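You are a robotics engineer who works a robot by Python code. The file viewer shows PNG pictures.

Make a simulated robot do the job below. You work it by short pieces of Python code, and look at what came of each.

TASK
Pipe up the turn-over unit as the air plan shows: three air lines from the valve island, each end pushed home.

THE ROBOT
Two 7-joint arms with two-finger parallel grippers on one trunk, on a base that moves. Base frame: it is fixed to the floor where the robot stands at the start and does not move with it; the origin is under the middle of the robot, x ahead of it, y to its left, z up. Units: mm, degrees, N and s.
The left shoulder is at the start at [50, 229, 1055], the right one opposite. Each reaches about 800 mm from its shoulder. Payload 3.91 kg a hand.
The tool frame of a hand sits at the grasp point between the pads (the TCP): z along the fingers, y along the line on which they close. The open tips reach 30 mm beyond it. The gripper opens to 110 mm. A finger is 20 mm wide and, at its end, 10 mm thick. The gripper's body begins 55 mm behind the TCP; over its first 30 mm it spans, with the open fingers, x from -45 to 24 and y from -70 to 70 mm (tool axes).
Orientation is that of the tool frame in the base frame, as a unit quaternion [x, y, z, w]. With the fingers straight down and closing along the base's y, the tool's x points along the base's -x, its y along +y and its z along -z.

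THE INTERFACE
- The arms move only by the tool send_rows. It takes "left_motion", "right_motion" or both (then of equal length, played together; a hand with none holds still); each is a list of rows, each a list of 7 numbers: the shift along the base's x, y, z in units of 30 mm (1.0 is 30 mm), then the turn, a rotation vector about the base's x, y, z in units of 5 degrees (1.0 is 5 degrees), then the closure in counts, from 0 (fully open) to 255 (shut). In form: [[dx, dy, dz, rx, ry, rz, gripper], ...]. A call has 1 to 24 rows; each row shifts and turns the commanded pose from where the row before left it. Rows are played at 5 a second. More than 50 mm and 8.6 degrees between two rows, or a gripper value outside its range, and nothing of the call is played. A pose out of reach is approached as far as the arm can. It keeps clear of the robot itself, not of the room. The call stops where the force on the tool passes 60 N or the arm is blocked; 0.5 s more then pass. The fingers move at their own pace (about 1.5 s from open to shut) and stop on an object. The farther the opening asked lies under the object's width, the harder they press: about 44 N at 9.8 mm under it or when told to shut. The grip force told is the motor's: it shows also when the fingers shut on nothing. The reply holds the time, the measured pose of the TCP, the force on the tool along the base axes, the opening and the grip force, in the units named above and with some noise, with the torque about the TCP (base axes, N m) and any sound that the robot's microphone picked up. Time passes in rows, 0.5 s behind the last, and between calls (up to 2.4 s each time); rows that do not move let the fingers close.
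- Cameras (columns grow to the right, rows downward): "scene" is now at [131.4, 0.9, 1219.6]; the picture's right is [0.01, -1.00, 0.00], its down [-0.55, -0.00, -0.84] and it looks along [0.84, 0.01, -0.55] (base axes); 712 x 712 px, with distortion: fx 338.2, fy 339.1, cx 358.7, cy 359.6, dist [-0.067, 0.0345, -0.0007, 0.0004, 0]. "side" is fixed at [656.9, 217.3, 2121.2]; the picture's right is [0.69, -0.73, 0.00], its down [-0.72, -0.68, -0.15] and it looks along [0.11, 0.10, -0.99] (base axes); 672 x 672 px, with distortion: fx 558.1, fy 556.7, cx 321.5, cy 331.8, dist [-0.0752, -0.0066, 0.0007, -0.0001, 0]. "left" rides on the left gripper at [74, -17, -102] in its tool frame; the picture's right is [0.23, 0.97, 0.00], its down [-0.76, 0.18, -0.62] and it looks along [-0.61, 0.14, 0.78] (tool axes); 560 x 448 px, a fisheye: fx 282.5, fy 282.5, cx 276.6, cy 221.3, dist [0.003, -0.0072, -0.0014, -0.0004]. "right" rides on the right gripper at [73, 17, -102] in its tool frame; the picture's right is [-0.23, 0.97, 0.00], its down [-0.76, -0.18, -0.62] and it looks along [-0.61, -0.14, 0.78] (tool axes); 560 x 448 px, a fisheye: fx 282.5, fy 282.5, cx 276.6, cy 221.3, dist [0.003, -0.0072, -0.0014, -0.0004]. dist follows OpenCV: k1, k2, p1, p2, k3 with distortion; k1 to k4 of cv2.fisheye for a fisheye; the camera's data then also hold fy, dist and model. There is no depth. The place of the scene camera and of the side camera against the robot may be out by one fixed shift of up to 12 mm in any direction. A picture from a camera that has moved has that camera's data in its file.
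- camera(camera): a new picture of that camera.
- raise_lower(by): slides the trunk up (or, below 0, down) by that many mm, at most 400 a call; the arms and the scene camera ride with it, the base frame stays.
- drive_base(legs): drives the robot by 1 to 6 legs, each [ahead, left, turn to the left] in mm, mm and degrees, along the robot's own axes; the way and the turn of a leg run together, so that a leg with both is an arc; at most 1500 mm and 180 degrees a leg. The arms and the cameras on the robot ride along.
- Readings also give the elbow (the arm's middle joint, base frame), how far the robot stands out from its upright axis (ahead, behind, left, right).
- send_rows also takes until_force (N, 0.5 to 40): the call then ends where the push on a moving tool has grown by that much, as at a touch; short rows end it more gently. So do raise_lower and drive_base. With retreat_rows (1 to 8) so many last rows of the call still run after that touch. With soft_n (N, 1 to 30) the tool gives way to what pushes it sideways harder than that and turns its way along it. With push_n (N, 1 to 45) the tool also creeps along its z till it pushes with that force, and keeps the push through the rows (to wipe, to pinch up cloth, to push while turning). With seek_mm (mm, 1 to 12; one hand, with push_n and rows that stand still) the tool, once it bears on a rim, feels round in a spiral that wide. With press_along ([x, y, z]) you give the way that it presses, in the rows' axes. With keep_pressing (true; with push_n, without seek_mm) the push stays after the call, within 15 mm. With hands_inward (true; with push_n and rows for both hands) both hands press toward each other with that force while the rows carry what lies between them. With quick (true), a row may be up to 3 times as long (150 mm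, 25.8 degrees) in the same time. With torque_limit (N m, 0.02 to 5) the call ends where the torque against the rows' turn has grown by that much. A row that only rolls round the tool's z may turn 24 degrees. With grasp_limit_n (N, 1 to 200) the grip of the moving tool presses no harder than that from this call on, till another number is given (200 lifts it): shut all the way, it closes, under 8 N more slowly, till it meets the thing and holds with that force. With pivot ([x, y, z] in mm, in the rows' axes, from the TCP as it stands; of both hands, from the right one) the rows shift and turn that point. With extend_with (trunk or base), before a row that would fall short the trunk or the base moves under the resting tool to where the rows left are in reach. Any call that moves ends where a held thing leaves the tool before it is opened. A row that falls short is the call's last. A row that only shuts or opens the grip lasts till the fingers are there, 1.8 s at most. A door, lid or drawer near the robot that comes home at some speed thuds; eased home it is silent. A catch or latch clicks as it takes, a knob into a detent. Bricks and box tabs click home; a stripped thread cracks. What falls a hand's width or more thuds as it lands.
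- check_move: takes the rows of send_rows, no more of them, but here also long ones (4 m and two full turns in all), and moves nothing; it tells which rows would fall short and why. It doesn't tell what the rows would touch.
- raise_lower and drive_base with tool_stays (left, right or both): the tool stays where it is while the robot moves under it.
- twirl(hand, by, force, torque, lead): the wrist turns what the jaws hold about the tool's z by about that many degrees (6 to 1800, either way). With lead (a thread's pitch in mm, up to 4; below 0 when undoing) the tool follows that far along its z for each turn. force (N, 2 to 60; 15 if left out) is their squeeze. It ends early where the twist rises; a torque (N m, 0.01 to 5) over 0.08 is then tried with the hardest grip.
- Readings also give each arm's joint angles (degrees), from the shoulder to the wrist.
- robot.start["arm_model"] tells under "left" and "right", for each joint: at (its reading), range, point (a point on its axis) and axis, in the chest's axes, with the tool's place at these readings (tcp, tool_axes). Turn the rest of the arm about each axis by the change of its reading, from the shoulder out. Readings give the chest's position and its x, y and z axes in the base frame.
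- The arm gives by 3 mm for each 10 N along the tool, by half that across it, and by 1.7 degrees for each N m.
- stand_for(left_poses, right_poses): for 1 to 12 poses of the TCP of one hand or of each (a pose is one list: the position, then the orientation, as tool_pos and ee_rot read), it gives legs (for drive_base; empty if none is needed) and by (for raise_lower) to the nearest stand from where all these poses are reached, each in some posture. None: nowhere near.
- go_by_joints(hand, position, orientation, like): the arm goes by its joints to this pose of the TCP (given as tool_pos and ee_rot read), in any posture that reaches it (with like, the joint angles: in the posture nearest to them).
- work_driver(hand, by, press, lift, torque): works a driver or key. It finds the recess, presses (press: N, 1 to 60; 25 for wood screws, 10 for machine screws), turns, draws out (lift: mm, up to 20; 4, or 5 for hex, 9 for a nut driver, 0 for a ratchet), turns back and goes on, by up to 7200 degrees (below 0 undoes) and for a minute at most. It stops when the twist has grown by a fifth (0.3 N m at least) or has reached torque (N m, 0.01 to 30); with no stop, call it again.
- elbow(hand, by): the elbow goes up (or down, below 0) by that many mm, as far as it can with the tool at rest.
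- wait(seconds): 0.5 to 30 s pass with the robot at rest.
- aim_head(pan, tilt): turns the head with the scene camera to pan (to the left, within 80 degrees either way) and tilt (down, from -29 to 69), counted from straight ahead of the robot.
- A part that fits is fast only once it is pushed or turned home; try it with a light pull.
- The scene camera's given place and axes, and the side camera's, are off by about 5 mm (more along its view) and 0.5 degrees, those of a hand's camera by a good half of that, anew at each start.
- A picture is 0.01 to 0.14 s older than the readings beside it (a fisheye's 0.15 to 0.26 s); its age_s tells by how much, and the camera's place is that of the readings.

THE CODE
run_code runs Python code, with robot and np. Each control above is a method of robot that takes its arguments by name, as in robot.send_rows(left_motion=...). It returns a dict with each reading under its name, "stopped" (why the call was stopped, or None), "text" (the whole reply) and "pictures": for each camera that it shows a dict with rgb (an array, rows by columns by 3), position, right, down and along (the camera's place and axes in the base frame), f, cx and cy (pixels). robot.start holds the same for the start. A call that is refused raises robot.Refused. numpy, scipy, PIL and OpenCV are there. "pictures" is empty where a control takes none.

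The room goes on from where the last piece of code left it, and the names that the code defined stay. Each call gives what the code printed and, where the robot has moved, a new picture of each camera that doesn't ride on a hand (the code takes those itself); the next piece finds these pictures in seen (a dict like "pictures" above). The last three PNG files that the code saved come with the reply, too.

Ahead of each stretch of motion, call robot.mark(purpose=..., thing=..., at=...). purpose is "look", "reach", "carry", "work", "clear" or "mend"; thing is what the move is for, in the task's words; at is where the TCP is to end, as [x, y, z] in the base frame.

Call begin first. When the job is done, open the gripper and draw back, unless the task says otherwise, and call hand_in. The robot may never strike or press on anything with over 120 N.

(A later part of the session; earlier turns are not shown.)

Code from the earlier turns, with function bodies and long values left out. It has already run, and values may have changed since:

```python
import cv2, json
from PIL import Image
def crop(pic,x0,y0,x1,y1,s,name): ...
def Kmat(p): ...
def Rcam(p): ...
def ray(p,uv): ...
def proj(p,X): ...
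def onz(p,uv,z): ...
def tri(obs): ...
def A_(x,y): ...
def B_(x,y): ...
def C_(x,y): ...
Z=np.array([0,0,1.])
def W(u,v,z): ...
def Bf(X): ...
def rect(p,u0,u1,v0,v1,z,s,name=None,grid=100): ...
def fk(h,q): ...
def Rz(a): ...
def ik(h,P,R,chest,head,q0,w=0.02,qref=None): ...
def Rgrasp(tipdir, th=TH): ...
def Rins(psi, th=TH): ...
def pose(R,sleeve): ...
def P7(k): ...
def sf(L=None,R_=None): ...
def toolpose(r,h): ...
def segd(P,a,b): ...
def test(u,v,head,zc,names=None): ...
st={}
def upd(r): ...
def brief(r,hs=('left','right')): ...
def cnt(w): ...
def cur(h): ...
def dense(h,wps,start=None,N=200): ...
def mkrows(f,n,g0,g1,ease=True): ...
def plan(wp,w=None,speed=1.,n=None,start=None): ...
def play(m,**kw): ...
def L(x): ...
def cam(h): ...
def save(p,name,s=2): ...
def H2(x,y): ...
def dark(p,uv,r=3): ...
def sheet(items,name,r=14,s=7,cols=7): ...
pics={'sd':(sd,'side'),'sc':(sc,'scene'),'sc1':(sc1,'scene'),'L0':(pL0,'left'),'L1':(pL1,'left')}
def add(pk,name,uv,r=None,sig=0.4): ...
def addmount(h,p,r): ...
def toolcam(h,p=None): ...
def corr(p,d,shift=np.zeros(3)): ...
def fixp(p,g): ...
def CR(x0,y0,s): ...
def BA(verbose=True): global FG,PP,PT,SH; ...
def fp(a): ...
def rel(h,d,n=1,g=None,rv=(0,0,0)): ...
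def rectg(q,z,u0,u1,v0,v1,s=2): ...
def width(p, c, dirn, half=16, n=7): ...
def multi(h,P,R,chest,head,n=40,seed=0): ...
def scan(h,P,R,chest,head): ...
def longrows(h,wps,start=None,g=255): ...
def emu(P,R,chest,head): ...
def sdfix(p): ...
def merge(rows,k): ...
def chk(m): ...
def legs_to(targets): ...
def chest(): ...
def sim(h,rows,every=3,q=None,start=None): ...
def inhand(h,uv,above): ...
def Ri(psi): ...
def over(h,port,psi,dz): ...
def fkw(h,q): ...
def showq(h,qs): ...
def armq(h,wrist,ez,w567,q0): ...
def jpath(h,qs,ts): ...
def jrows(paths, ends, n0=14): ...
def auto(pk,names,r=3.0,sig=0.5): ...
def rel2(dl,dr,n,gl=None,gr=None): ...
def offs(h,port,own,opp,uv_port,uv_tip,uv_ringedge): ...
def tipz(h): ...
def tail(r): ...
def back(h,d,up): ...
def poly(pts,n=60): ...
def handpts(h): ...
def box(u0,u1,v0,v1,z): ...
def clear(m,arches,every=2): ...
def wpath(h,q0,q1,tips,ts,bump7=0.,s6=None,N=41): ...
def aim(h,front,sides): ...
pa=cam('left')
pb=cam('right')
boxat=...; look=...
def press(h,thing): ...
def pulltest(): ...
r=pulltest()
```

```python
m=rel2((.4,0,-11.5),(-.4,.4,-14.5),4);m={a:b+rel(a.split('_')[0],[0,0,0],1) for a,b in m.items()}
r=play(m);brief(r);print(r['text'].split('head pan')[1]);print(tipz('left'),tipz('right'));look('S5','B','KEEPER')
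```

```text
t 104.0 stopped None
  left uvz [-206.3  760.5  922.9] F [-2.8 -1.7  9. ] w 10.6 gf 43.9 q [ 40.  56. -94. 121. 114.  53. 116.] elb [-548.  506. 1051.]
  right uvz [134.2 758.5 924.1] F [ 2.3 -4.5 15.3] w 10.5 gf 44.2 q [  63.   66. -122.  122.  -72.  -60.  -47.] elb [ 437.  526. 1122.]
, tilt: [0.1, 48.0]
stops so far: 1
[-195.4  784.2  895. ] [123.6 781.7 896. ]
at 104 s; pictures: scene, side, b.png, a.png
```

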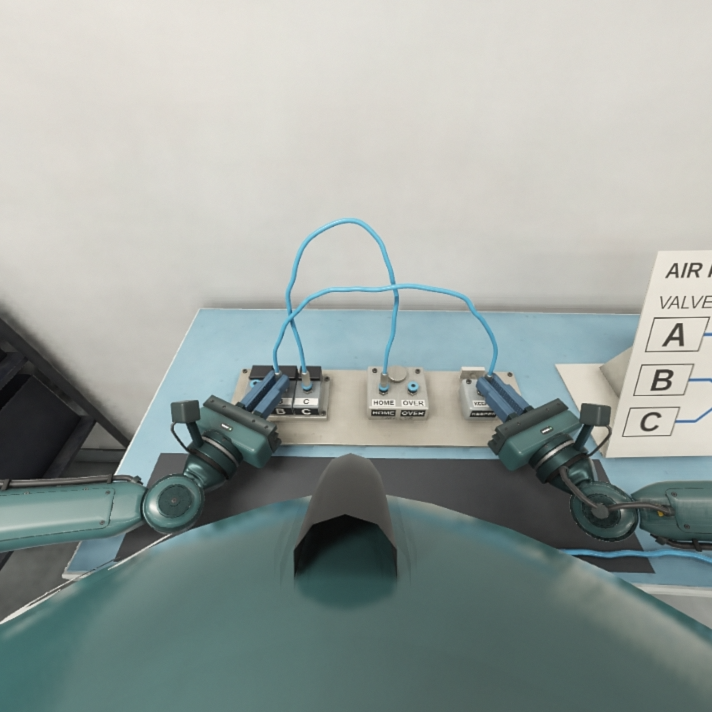

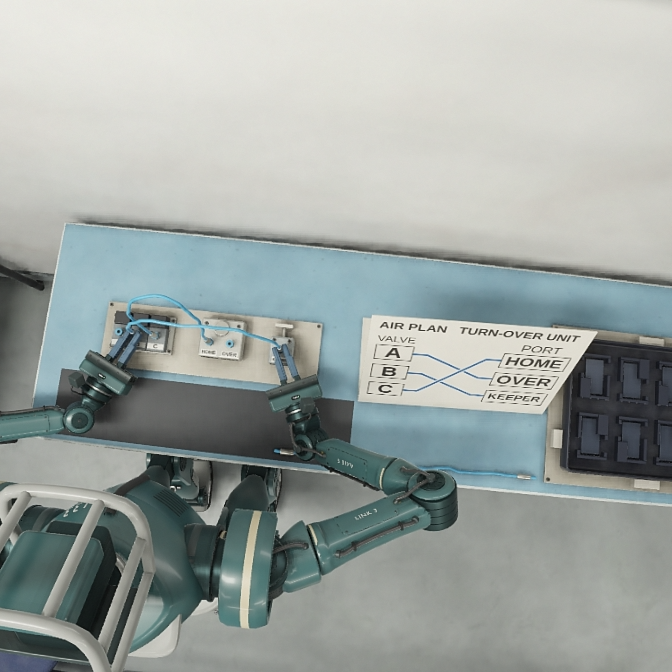

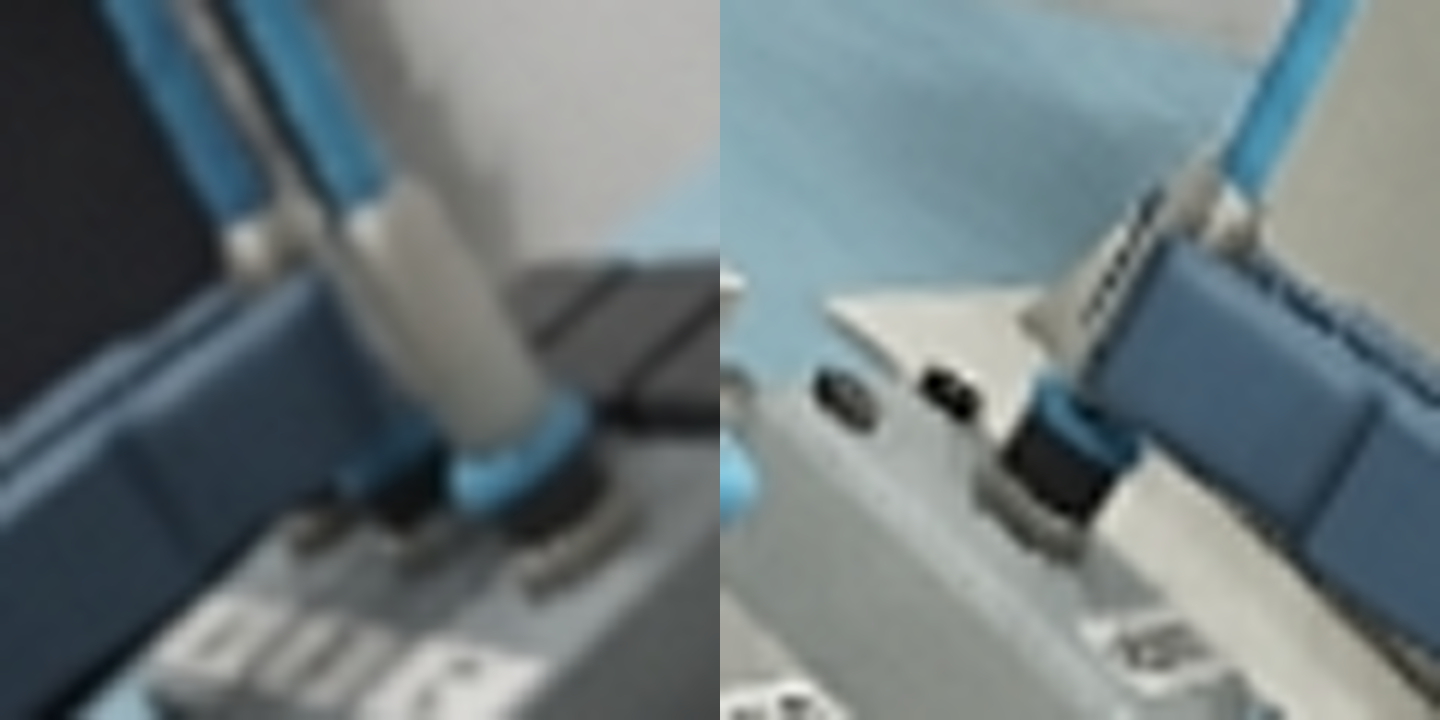

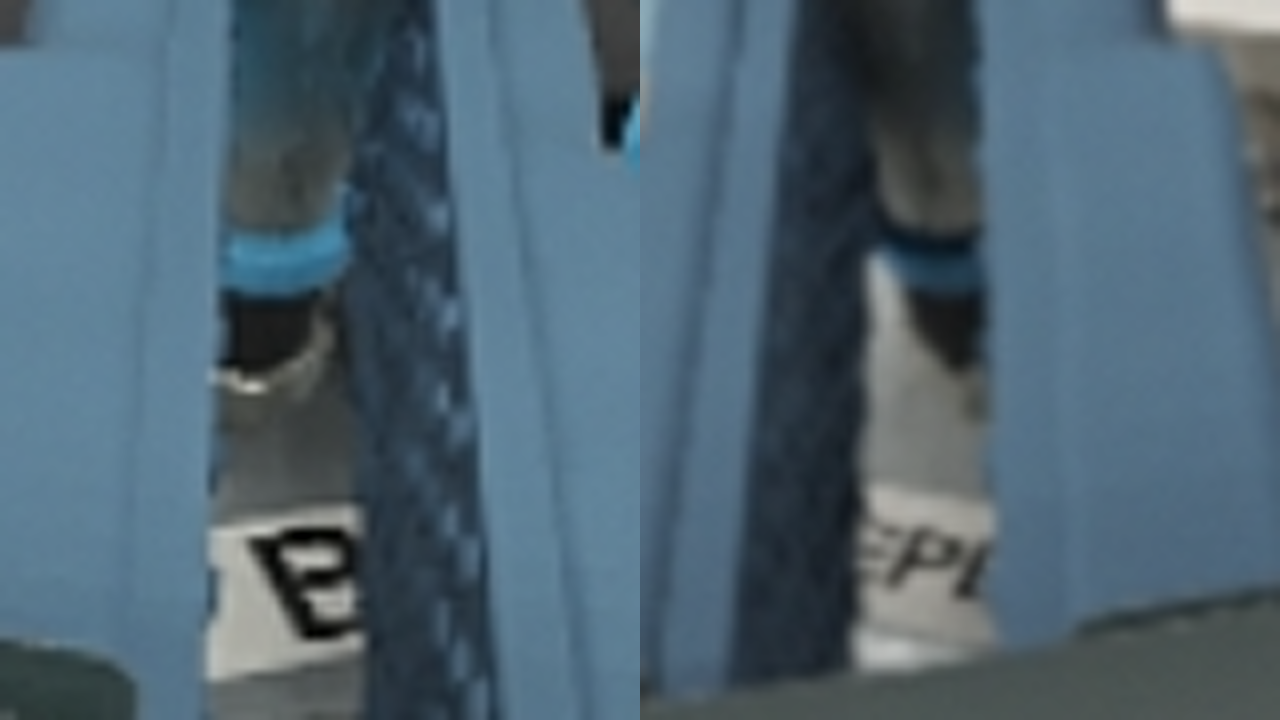

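```python
robot.mark(purpose='work',thing='second air line, light pull at port KEEPER',at=L(cur('right')[0]))
m=rel2((-.3,0,5.0),(.5,-.6,16.5),5);m={a:b+rel(a.split('_')[0],[0,0,0],4) for a,b in m.items()}
r=play(m);brief(r);print(r['text'].split('head pan')[1]);print(tipz('left'),tipz('right'));look('S6','B','KEEPER')
```

```text
t 105.9 stopped None
  left uvz [-206.3  761.   923.3] F [-0.7 -2.9  0.8] w 10.6 gf 44.1 q [ 40.  57. -94. 122. 116.  52. 115.] elb [-551.  507. 1054.]
  right uvz [134.3 759.3 932.2] F [-2.6  3.2 -3.7] w 10.5 gf 44.5 q [  64.   68. -122.  124.  -70.  -57.  -49.] elb [ 437.  520. 1134.]
, tilt: [0.1, 48.0]
stops so far: 1
[-195.4  784.1  894.8] [123.9 781.7 903.5]
at 106 s; pictures: scene, side, b.png, a.png
```

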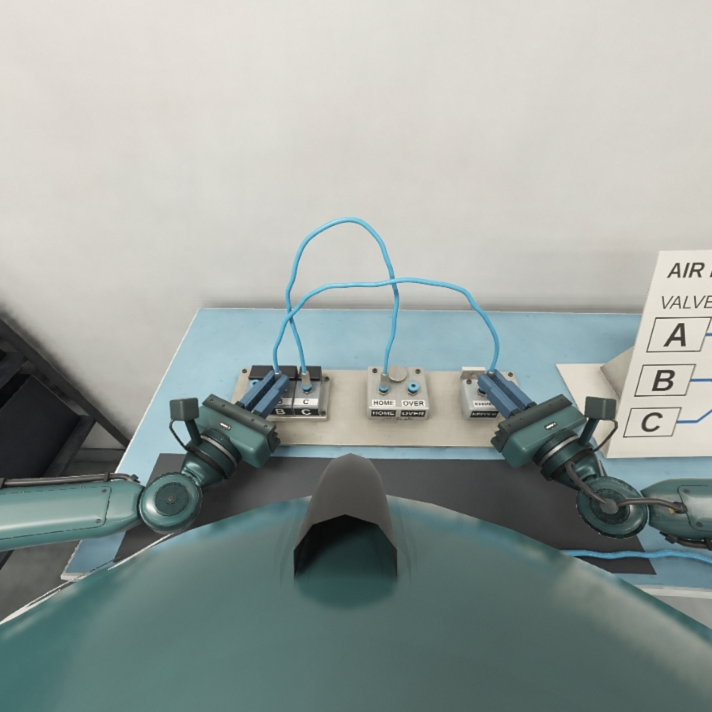

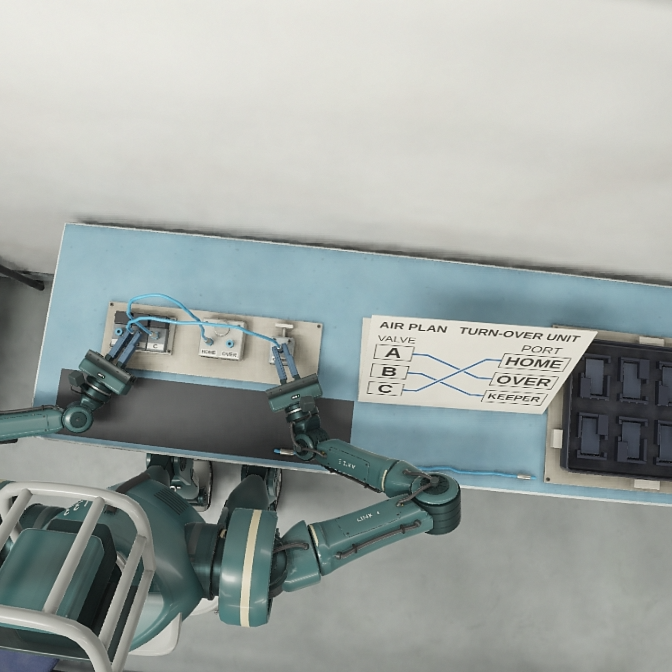

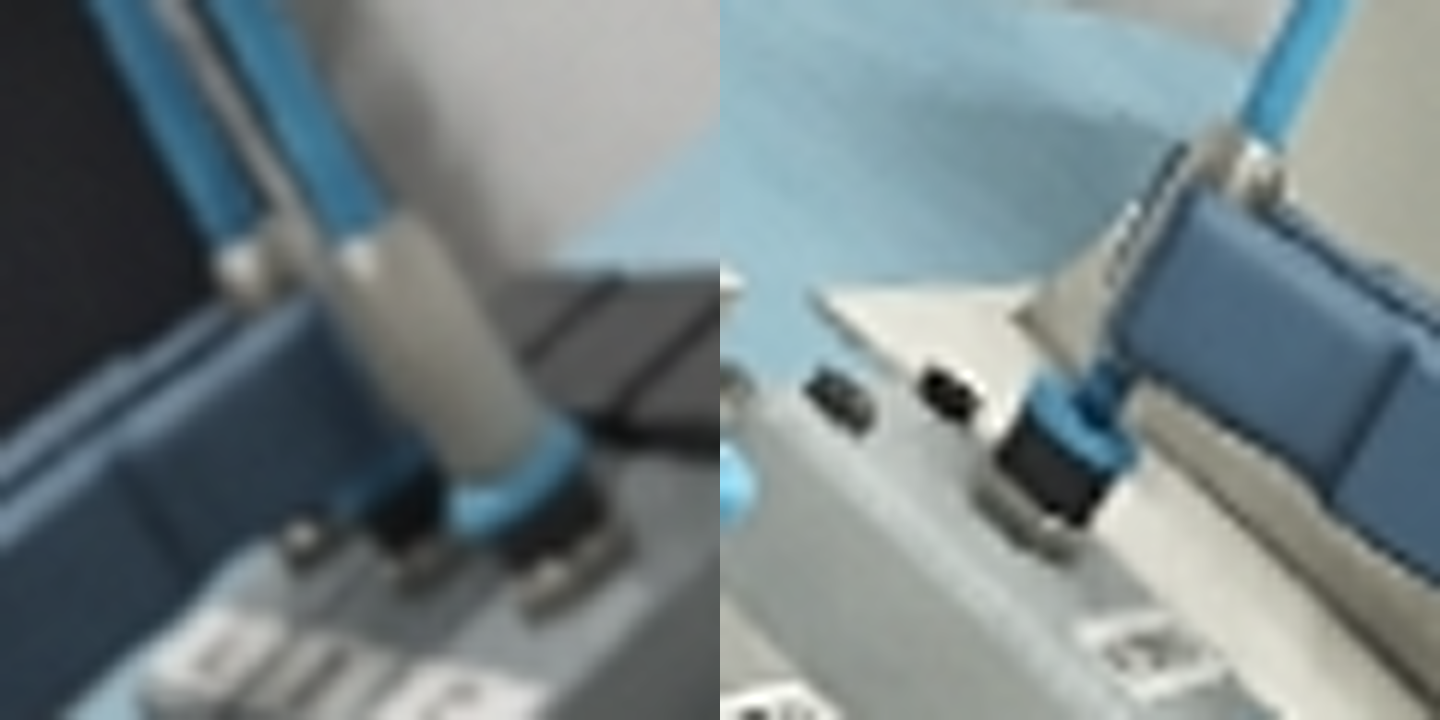

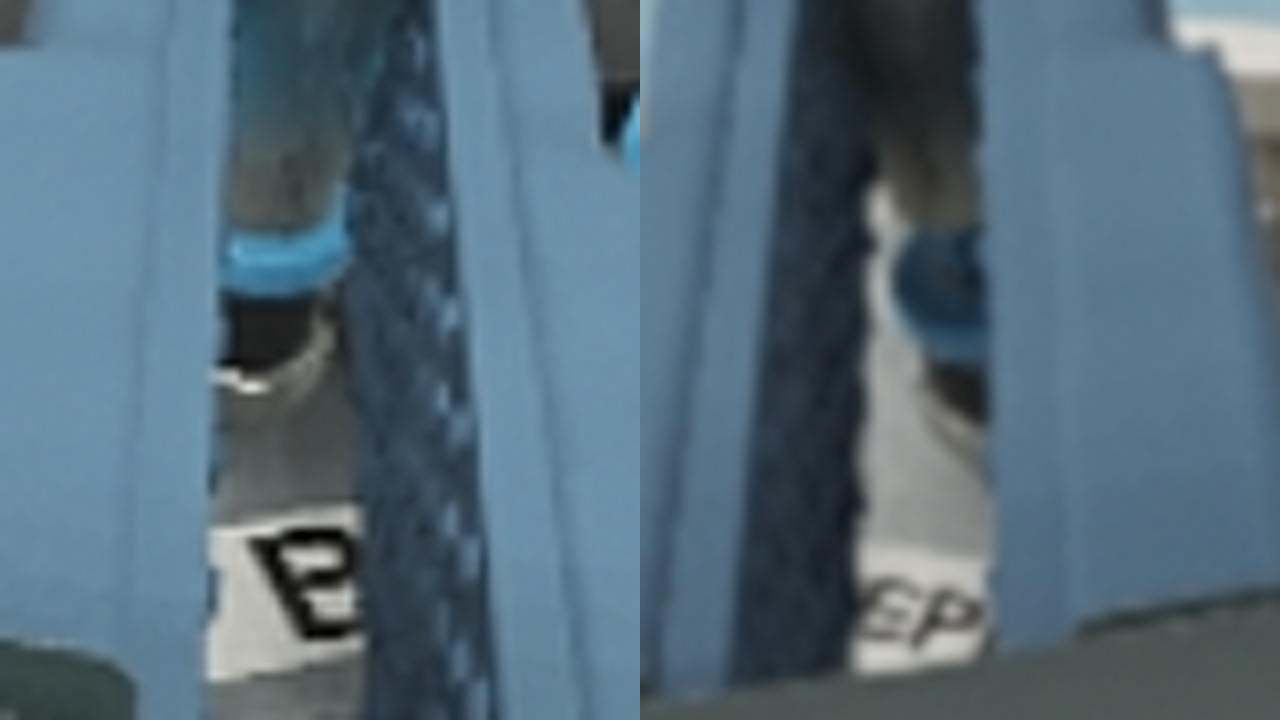

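```python
robot.mark(purpose='mend',thing='second air line, end into port KEEPER',at=L(cur('right')[0]-Z*8))
r=play({'right_motion':rel('right',W(-.4,.5,9),3)});brief(r,['right']);print(r['text'].split('head pan')[1]);print(tipz('right'))
pc=cam('right');pd_=cam('left')
Image.fromarray(np.hstack([cv2.resize(pc['rgb'][180:270,240:320],None,fx=8,fy=8,interpolation=cv2.INTER_CUBIC),cv2.resize(pd_['rgb'][boxat('right','KEEPER')[1]:boxat('right','KEEPER')[3],boxat('right','KEEPER')[0]:boxat('right','KEEPER')[2]],None,fx=12,fy=12,interpolation=cv2.INTER_CUBIC)])).save('c.png')
r=play({'right_motion':rel('right',[0,0,0],11)},push_n=32,press_along=[0,0,-1]);brief(r);print(r['text'].split('head pan')[1]);print(tipz('right'))
look('S7','B','KEEPER')
```

```text
t 106.8 stopped None
  right uvz [135.5 759.9 941.8] F [ 0.5 -0.4 -1.3] w 10.5 gf 44.0 q [  65.   70. -121.  126.  -69.  -56.  -50.] elb [ 444.  513. 1138.]
, tilt: [0.1, 48.0]
heard: pop
stops so far: 1
[125.2 782.5 913.2]
t 109.2 stopped None
  left uvz [-206.3  760.8  923.2] F [0.5 2.1 2.6] w 10.6 gf 43.9 q [ 40.  57. -94. 122. 115.  52. 115.] elb [-549.  509. 1051.]
  right uvz [133.1 759.7 920.2] F [ 3.2 -3.5 32.5] w 10.5 gf 44.4 q [  60.   66. -121.  120.  -74.  -61.  -46.] elb [ 431.  526. 1118.]
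, tilt: [0.1, 48.0]
heard: snap
stops so far: 1
[122.2 783.6 892.9]
at 109 s; pictures: scene, side, c.png, b.png, a.png
```

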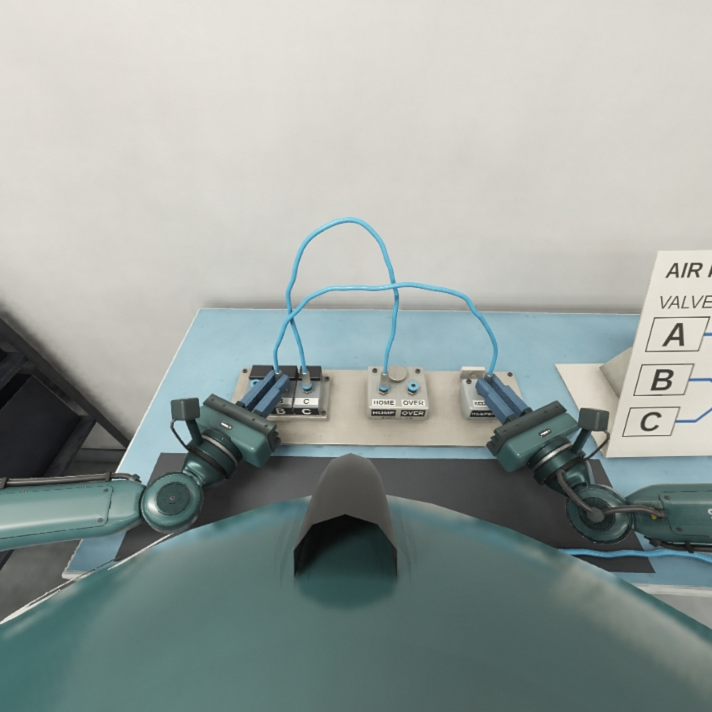

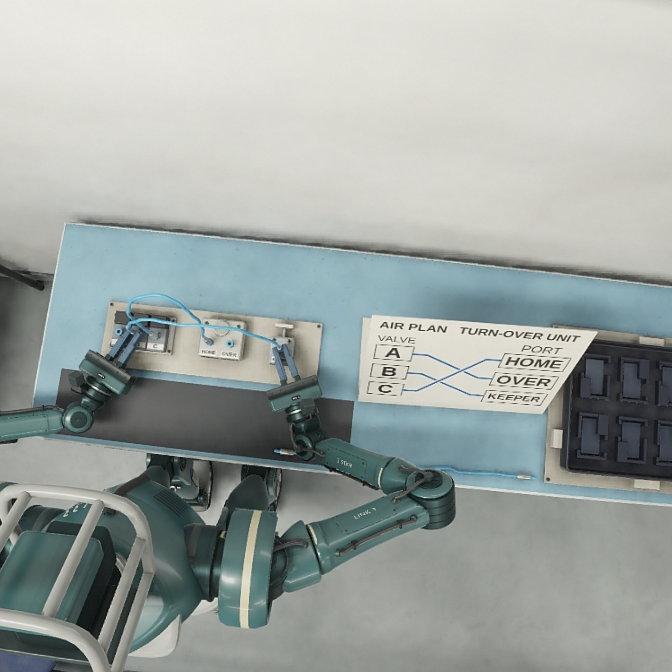

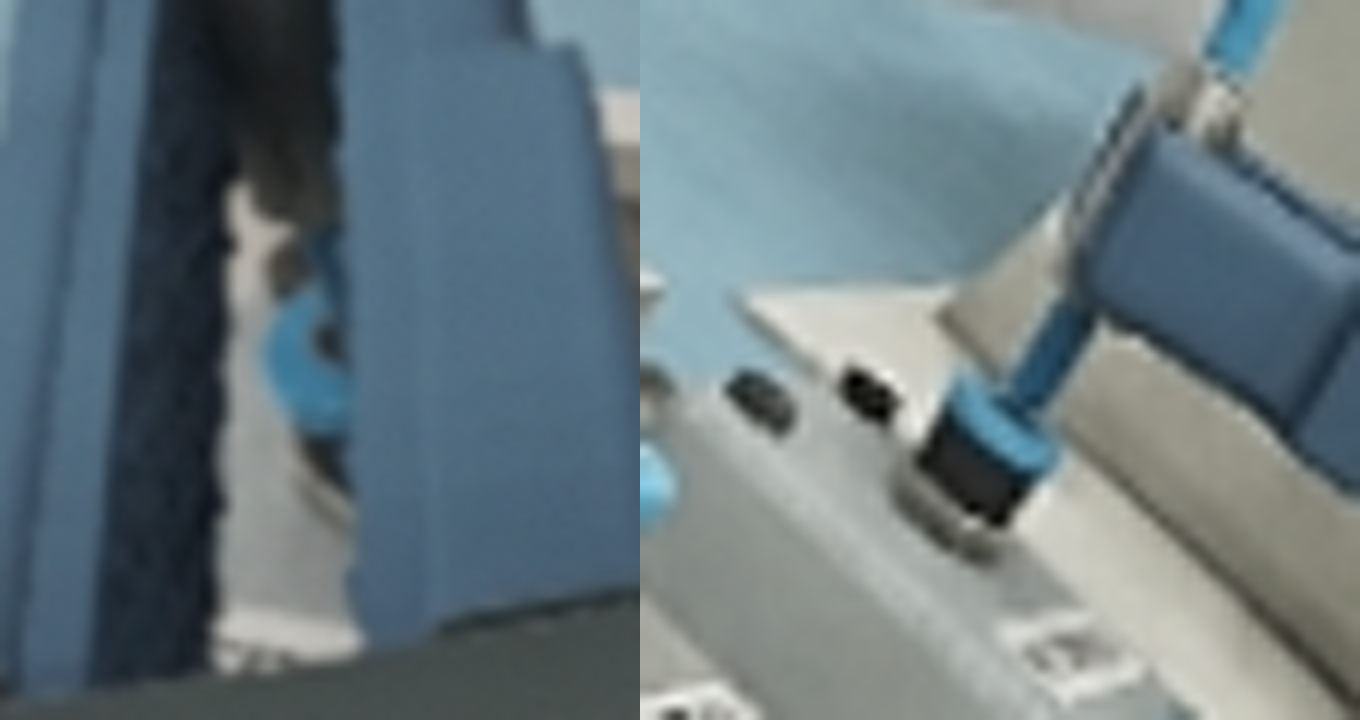

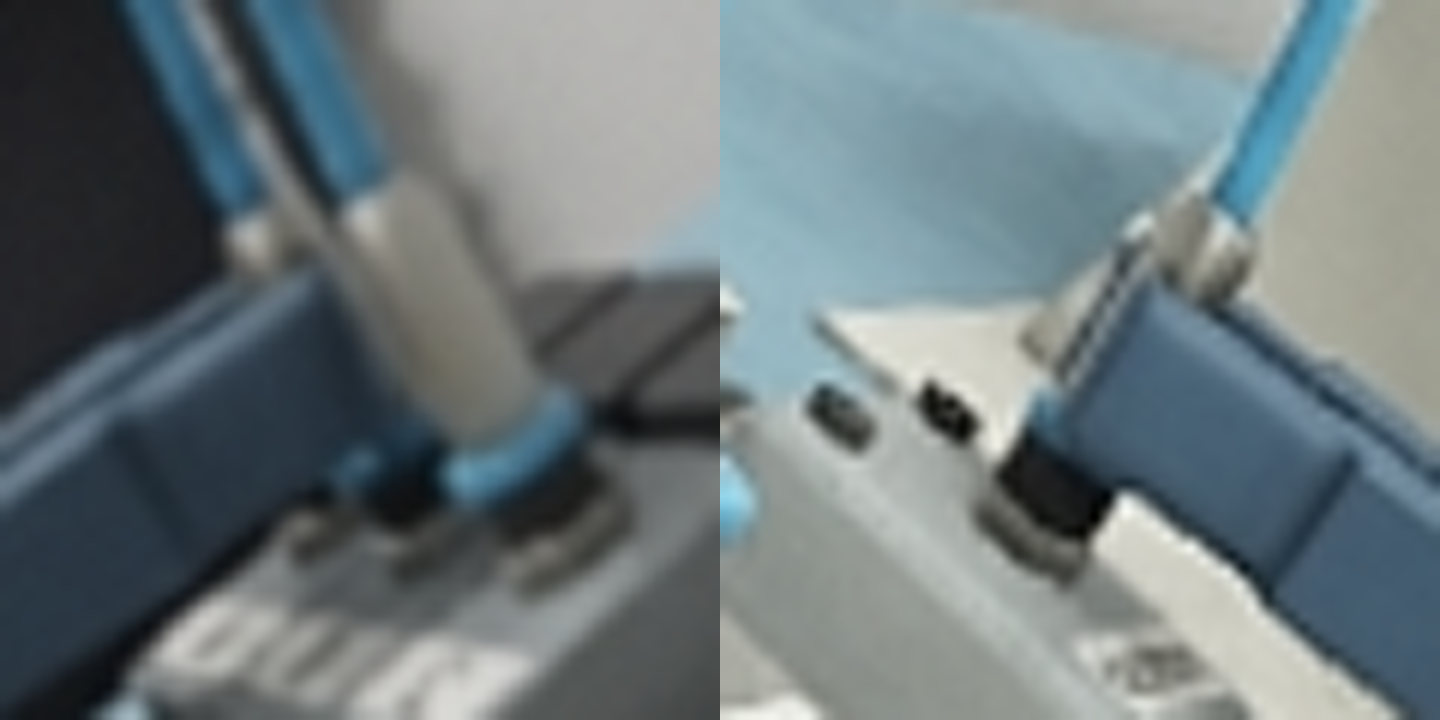

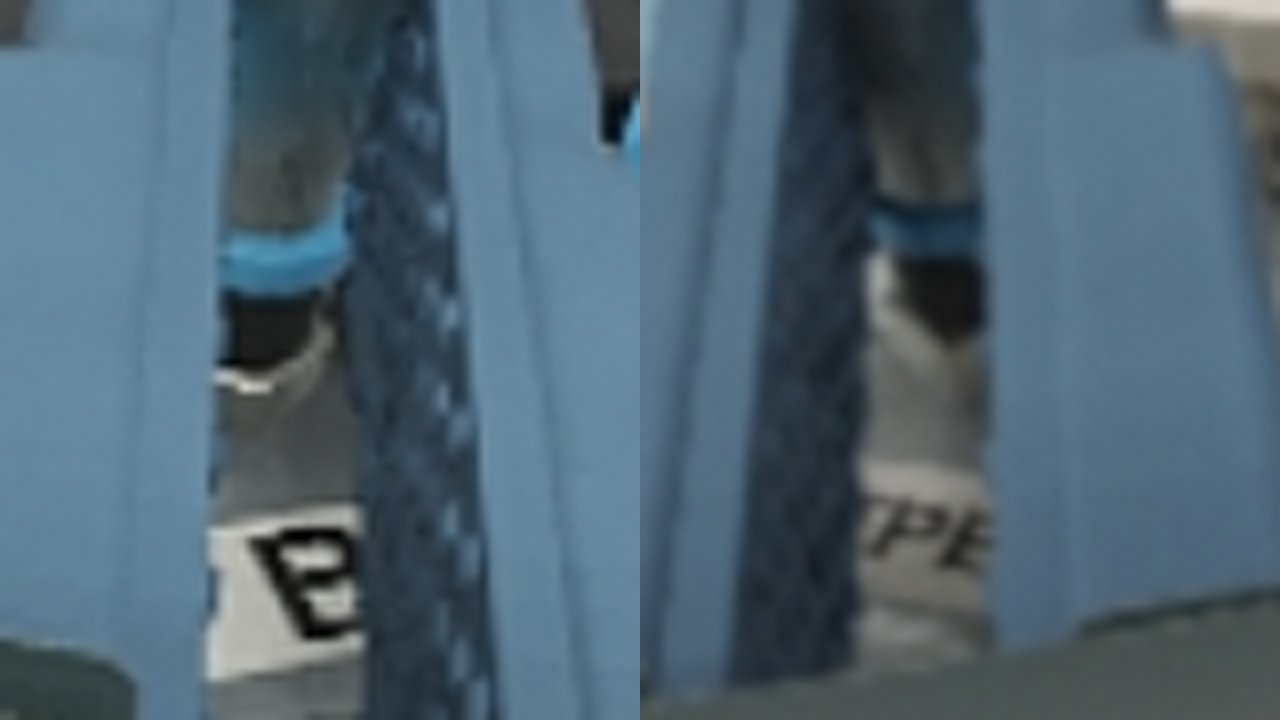

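```python
def edges(h,p):
    # sleeve's lower edge and the collar's lower edge along a column between the fingers
    x0,x1=(271,274) if h=='left' else (278,281)
    c=cv2.resize(p['rgb'][195:240,x0:x1+1].astype(np.float32),(1,45*8),interpolation=cv2.INTER_CUBIC)[:,0]
    b=(c[:,2]-c[:,0]);th=0.5*b.max();i=np.where(b>th)[0];i0=i[0];i1=i[np.argmax(np.diff(np.r_[i,9999])>1)]
    return (195-180)*8+i0,(195-180)*8+i1,i1-i0
print('now',edges('left',pa),edges('right',pb))
for k in('Ql','Q2l','Q3l','Q4l','Q6l'): print(k,edges('left',pics[k][0]))
for k in('Q4r','Q5r','Q6r'): print(k,edges('right',pics[k][0]))
robot.mark(purpose='work',thing='second air line, light pull at port KEEPER',at=L(cur('right')[0]))
r=play({'right_motion':rel('right',W(.7,-.6,21.5),6)+rel('right',[0,0,0],2)});brief(r,['right']);print(r['text'].split('head pan')[1]);print(tipz('right'))
look('S8','B','KEEPER');print(edges('right',pb))
```

```text
now (np.int64(235), np.int64(293), np.int64(58)) (np.int64(205), np.int64(258), np.int64(53))
Ql (np.int64(251), np.int64(305), np.int64(54))
Q2l (np.int64(251), np.int64(305), np.int64(54))
Q3l (np.int64(251), np.int64(307), np.int64(56))
Q4l (np.int64(252), np.int64(310), np.int64(58))
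Q6l (np.int64(252), np.int64(308), np.int64(56))
Q4r (np.int64(235), np.int64(279), np.int64(44))
Q5r (np.int64(235), np.int64(287), np.int64(52))
Q6r (np.int64(235), np.int64(283), np.int64(48))
t 110.9 stopped None
  right uvz [134.4 759.5 923.6] F [-6.8  6.4 -9.9] w 10.5 gf 43.6 q [  62.   68. -120.  123.  -71.  -57.  -48.] elb [ 438.  518. 1124.]
, tilt: [0.1, 48.0]
stops so far: 1
[123.8 781.6 894.7]
(np.int64(207), np.int64(270), np.int64(63))
at 111 s; pictures: scene, side, b.png, a.png
```

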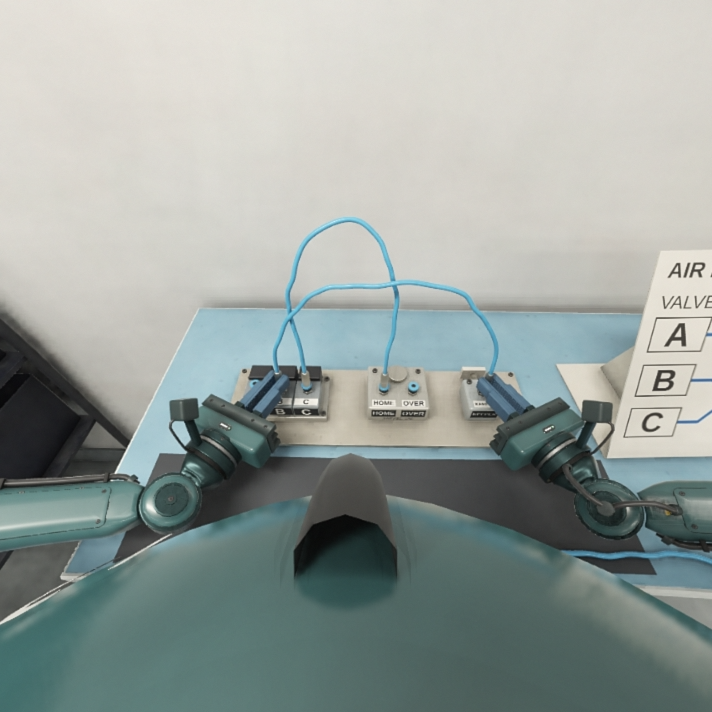

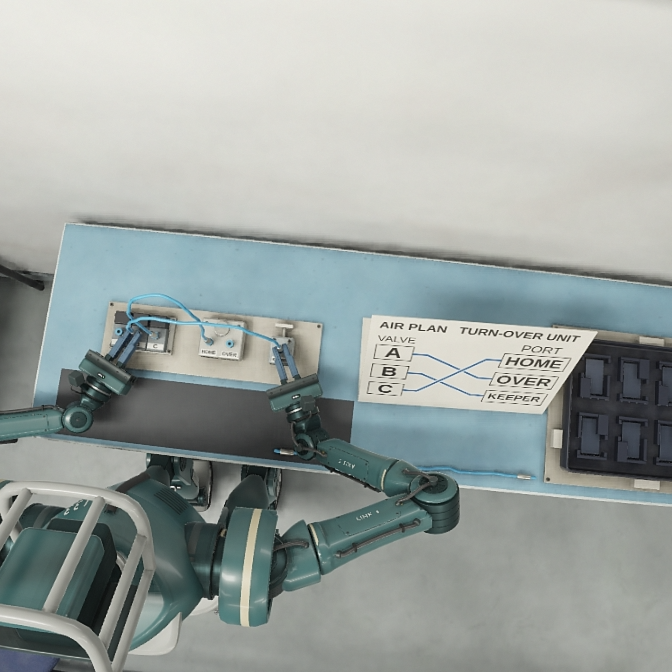

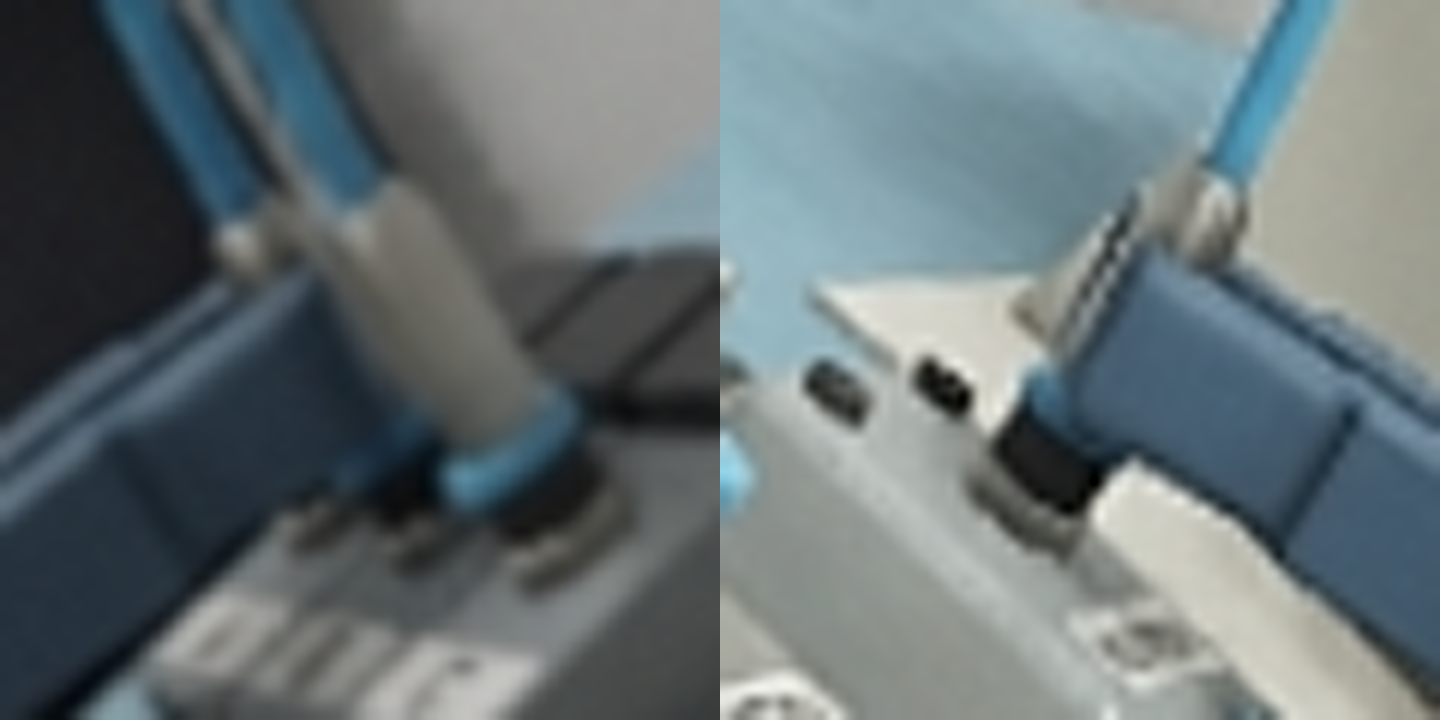

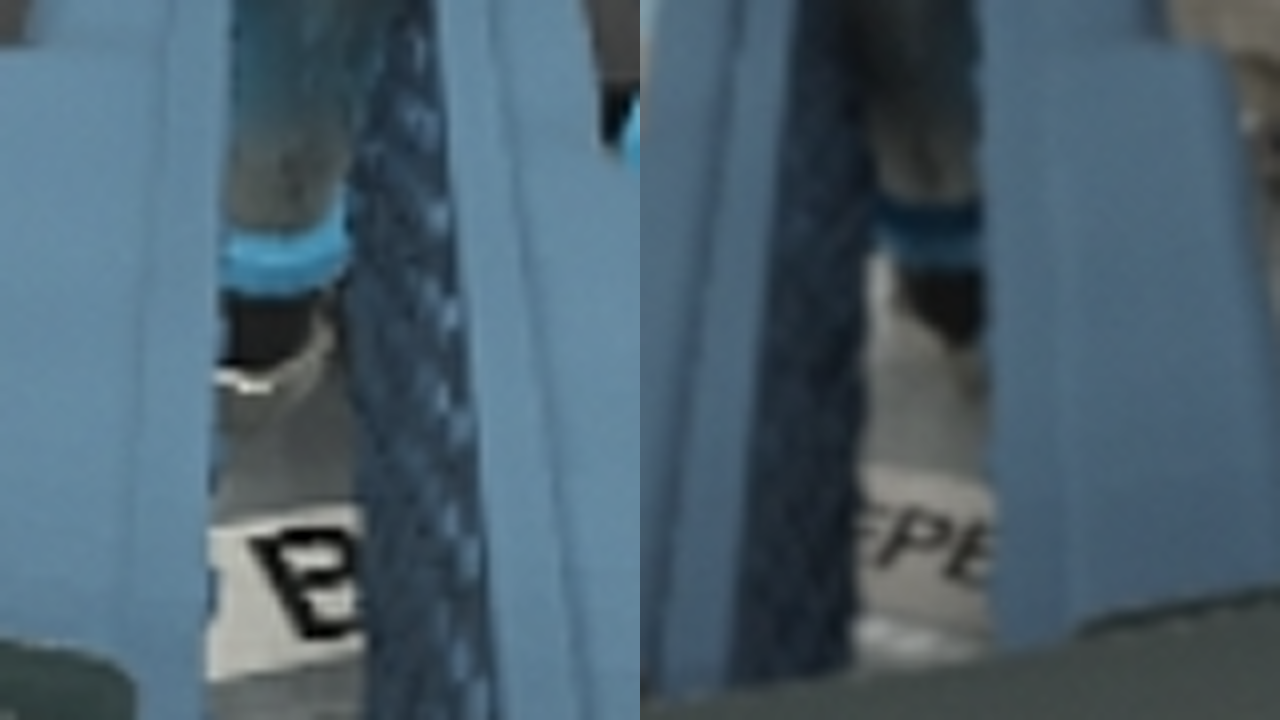

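```python
r=play({'right_motion':rel('right',W(-.6,.7,3.2),2)+rel('right',[0,0,0],3)});brief(r,['right']);print(r['text'].split('head pan')[1]);print(tipz('right'))
look('S9','B','KEEPER');print(edges('right',pb))
```

```text
t 112.0 stopped None
  right uvz [133.5 760.4 926.4] F [-4.6  5.2 -9.7] w 10.5 gf 43.6 q [  62.   68. -120.  124.  -70.  -57.  -48.] elb [ 438.  518. 1125.]
, tilt: [0.1, 48.0]
stops so far: 1
[123.  782.6 897.5]
(np.int64(212), np.int64(295), np.int64(83))
at 112 s; pictures: scene, side, b.png, a.png
```

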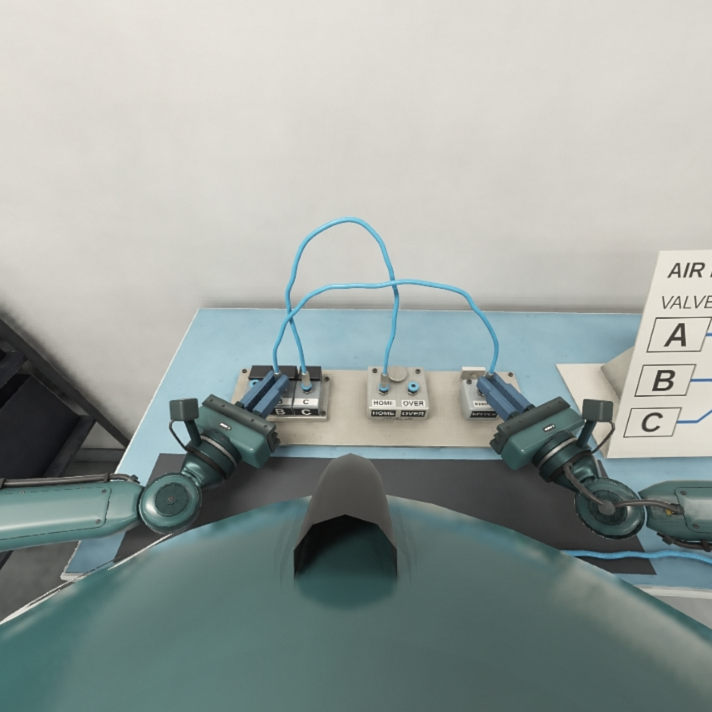

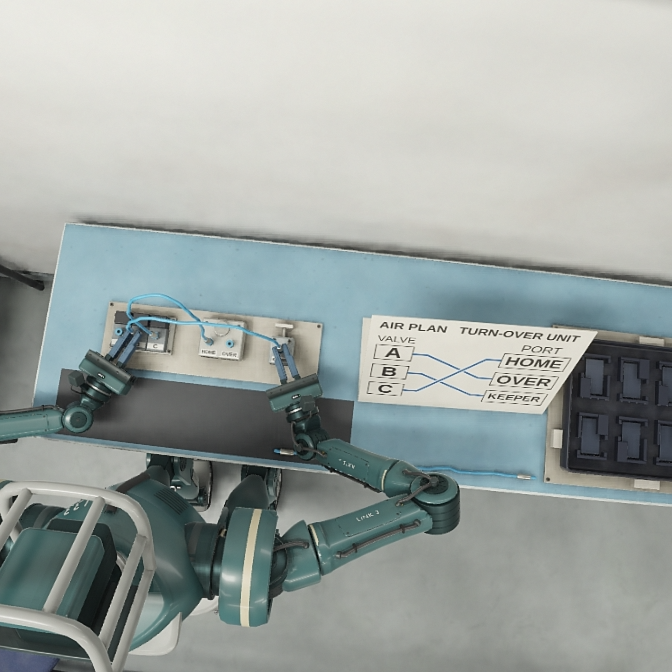

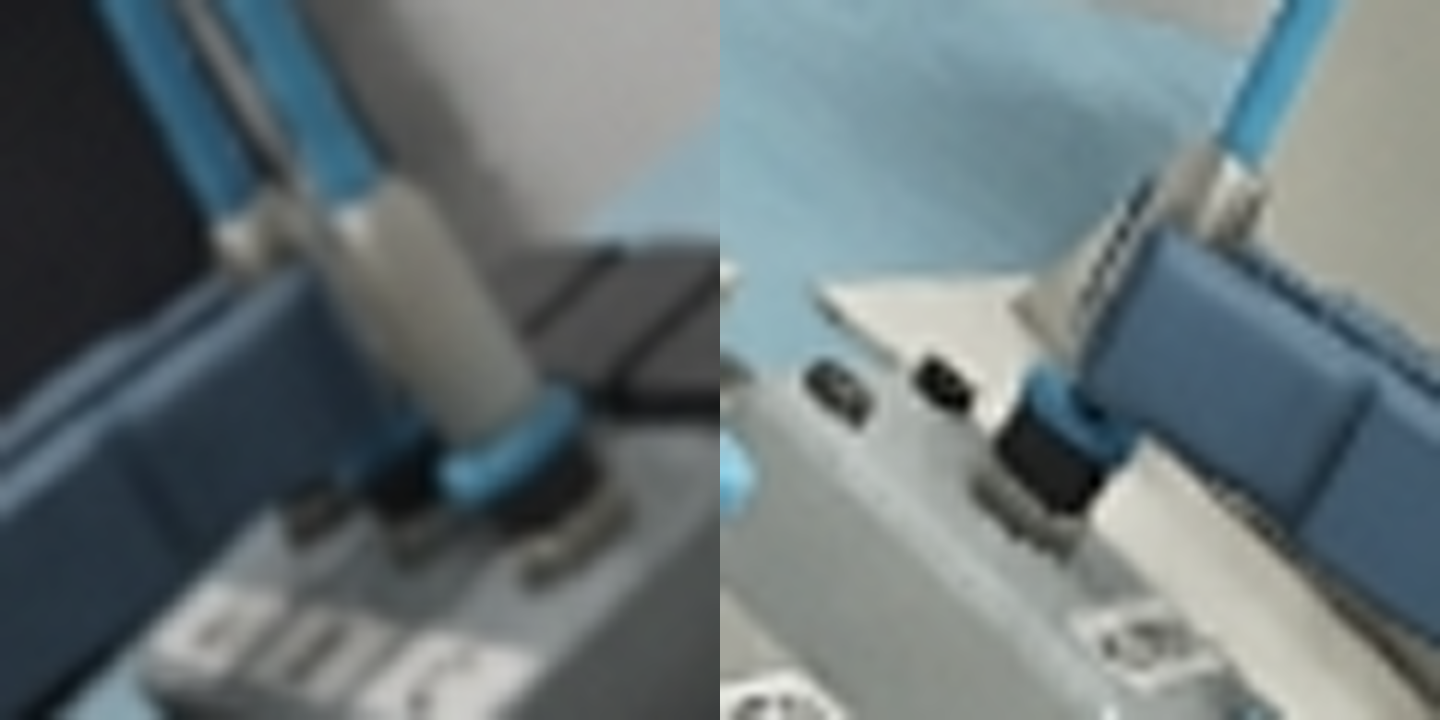

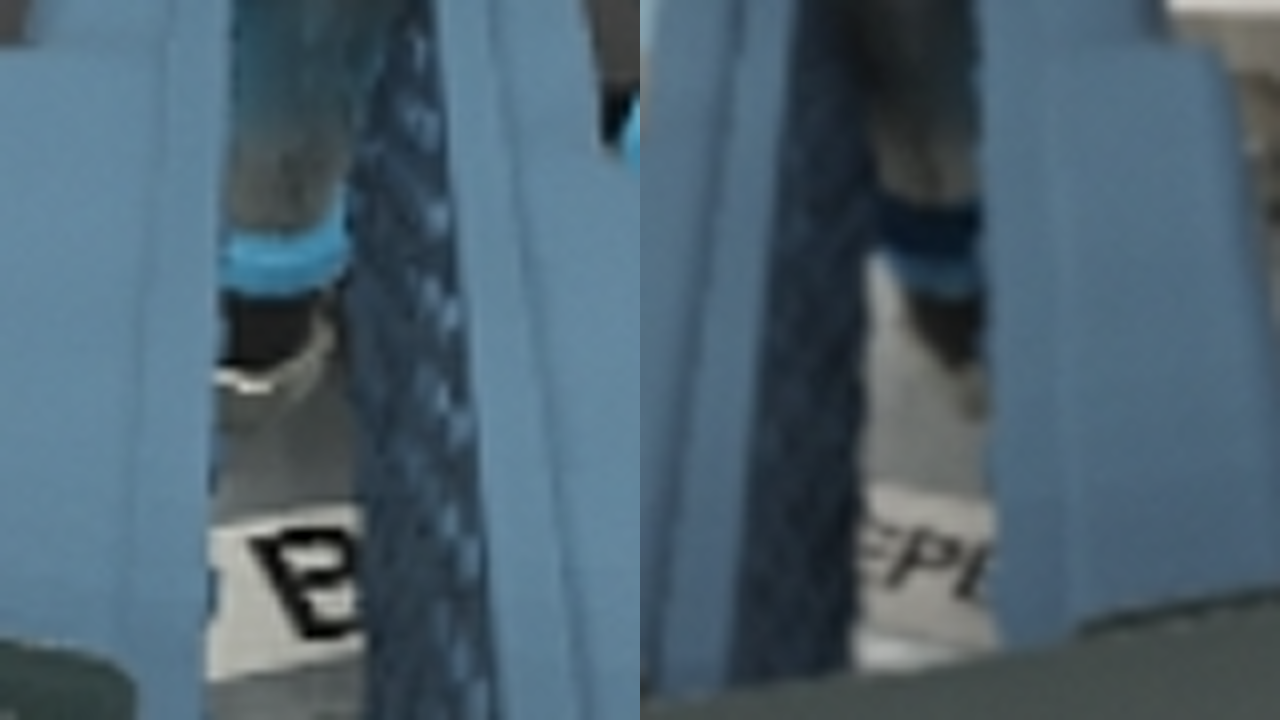

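```python
robot.mark(purpose='mend',thing='second air line, end into port KEEPER',at=L(cur('right')[0]-Z*3))
r=play({'right_motion':rel('right',[0,0,0],7)},push_n=22,press_along=[0,0,-1]);brief(r);print(r['text'].split('head pan')[1]);print(tipz('right'),edges('right',cam('right')),edges('left',cam('left')))
robot.mark(purpose='work',thing='second air line, light pull at valve B',at=L(cur('left')[0]))
fl,fr=Bf(st['left_force'])[2],Bf(st['right_force'])[2]
m=rel2((0,0,(fl+14)*.55),(.4,-.4,(fr-3)*.53),4);m={a:b+rel(a.split('_')[0],[0,0,0],4) for a,b in m.items()}
r=play(m);brief(r);print(r['text'].split('head pan')[1]);print(tipz('left'),tipz('right'))
look('S10','B','KEEPER');print(edges('left',pa),edges('right',pb))
```

```text
t 113.6 stopped None
  left uvz [-206.3  760.8  923.1] F [-1.2  1.3  3. ] w 10.6 gf 44.5 q [ 40.  57. -94. 122. 115.  52. 115.] elb [-548.  505. 1051.]
  right uvz [134.8 758.3 919.8] F [ 2.3 -4.6 21.2] w 10.4 gf 44.1 q [  60.   66. -120.  121.  -73.  -59.  -47.] elb [ 435.  522. 1118.]
, tilt: [0.1, 48.0]
stops so far: 1
[124.  781.6 891.9] (np.int64(206), np.int64(251), np.int64(45)) (np.int64(236), np.int64(294), np.int64(58))
t 115.5 stopped None
  left uvz [-206.7  759.3  927.5] F [ 0.1  0.1 -9.8] w 10.6 gf 44.1 q [ 41.  58. -94. 124. 118.  52. 113.] elb [-553.  508. 1056.]
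  right uvz [135.  758.9 921.9] F [-4.7  1.7  2.1] w 10.5 gf 44.7 q [  60.   68. -120.  122.  -72.  -58.  -47.] elb [ 437.  518. 1121.]
, tilt: [0.1, 48.0]
stops so far: 1
[-195.9  782.2  898.7] [124.4 781.5 893.4]
(np.int64(263), np.int64(337), np.int64(74)) (np.int64(208), np.int64(254), np.int64(46))
at 116 s; pictures: scene, side, b.png, a.png
```

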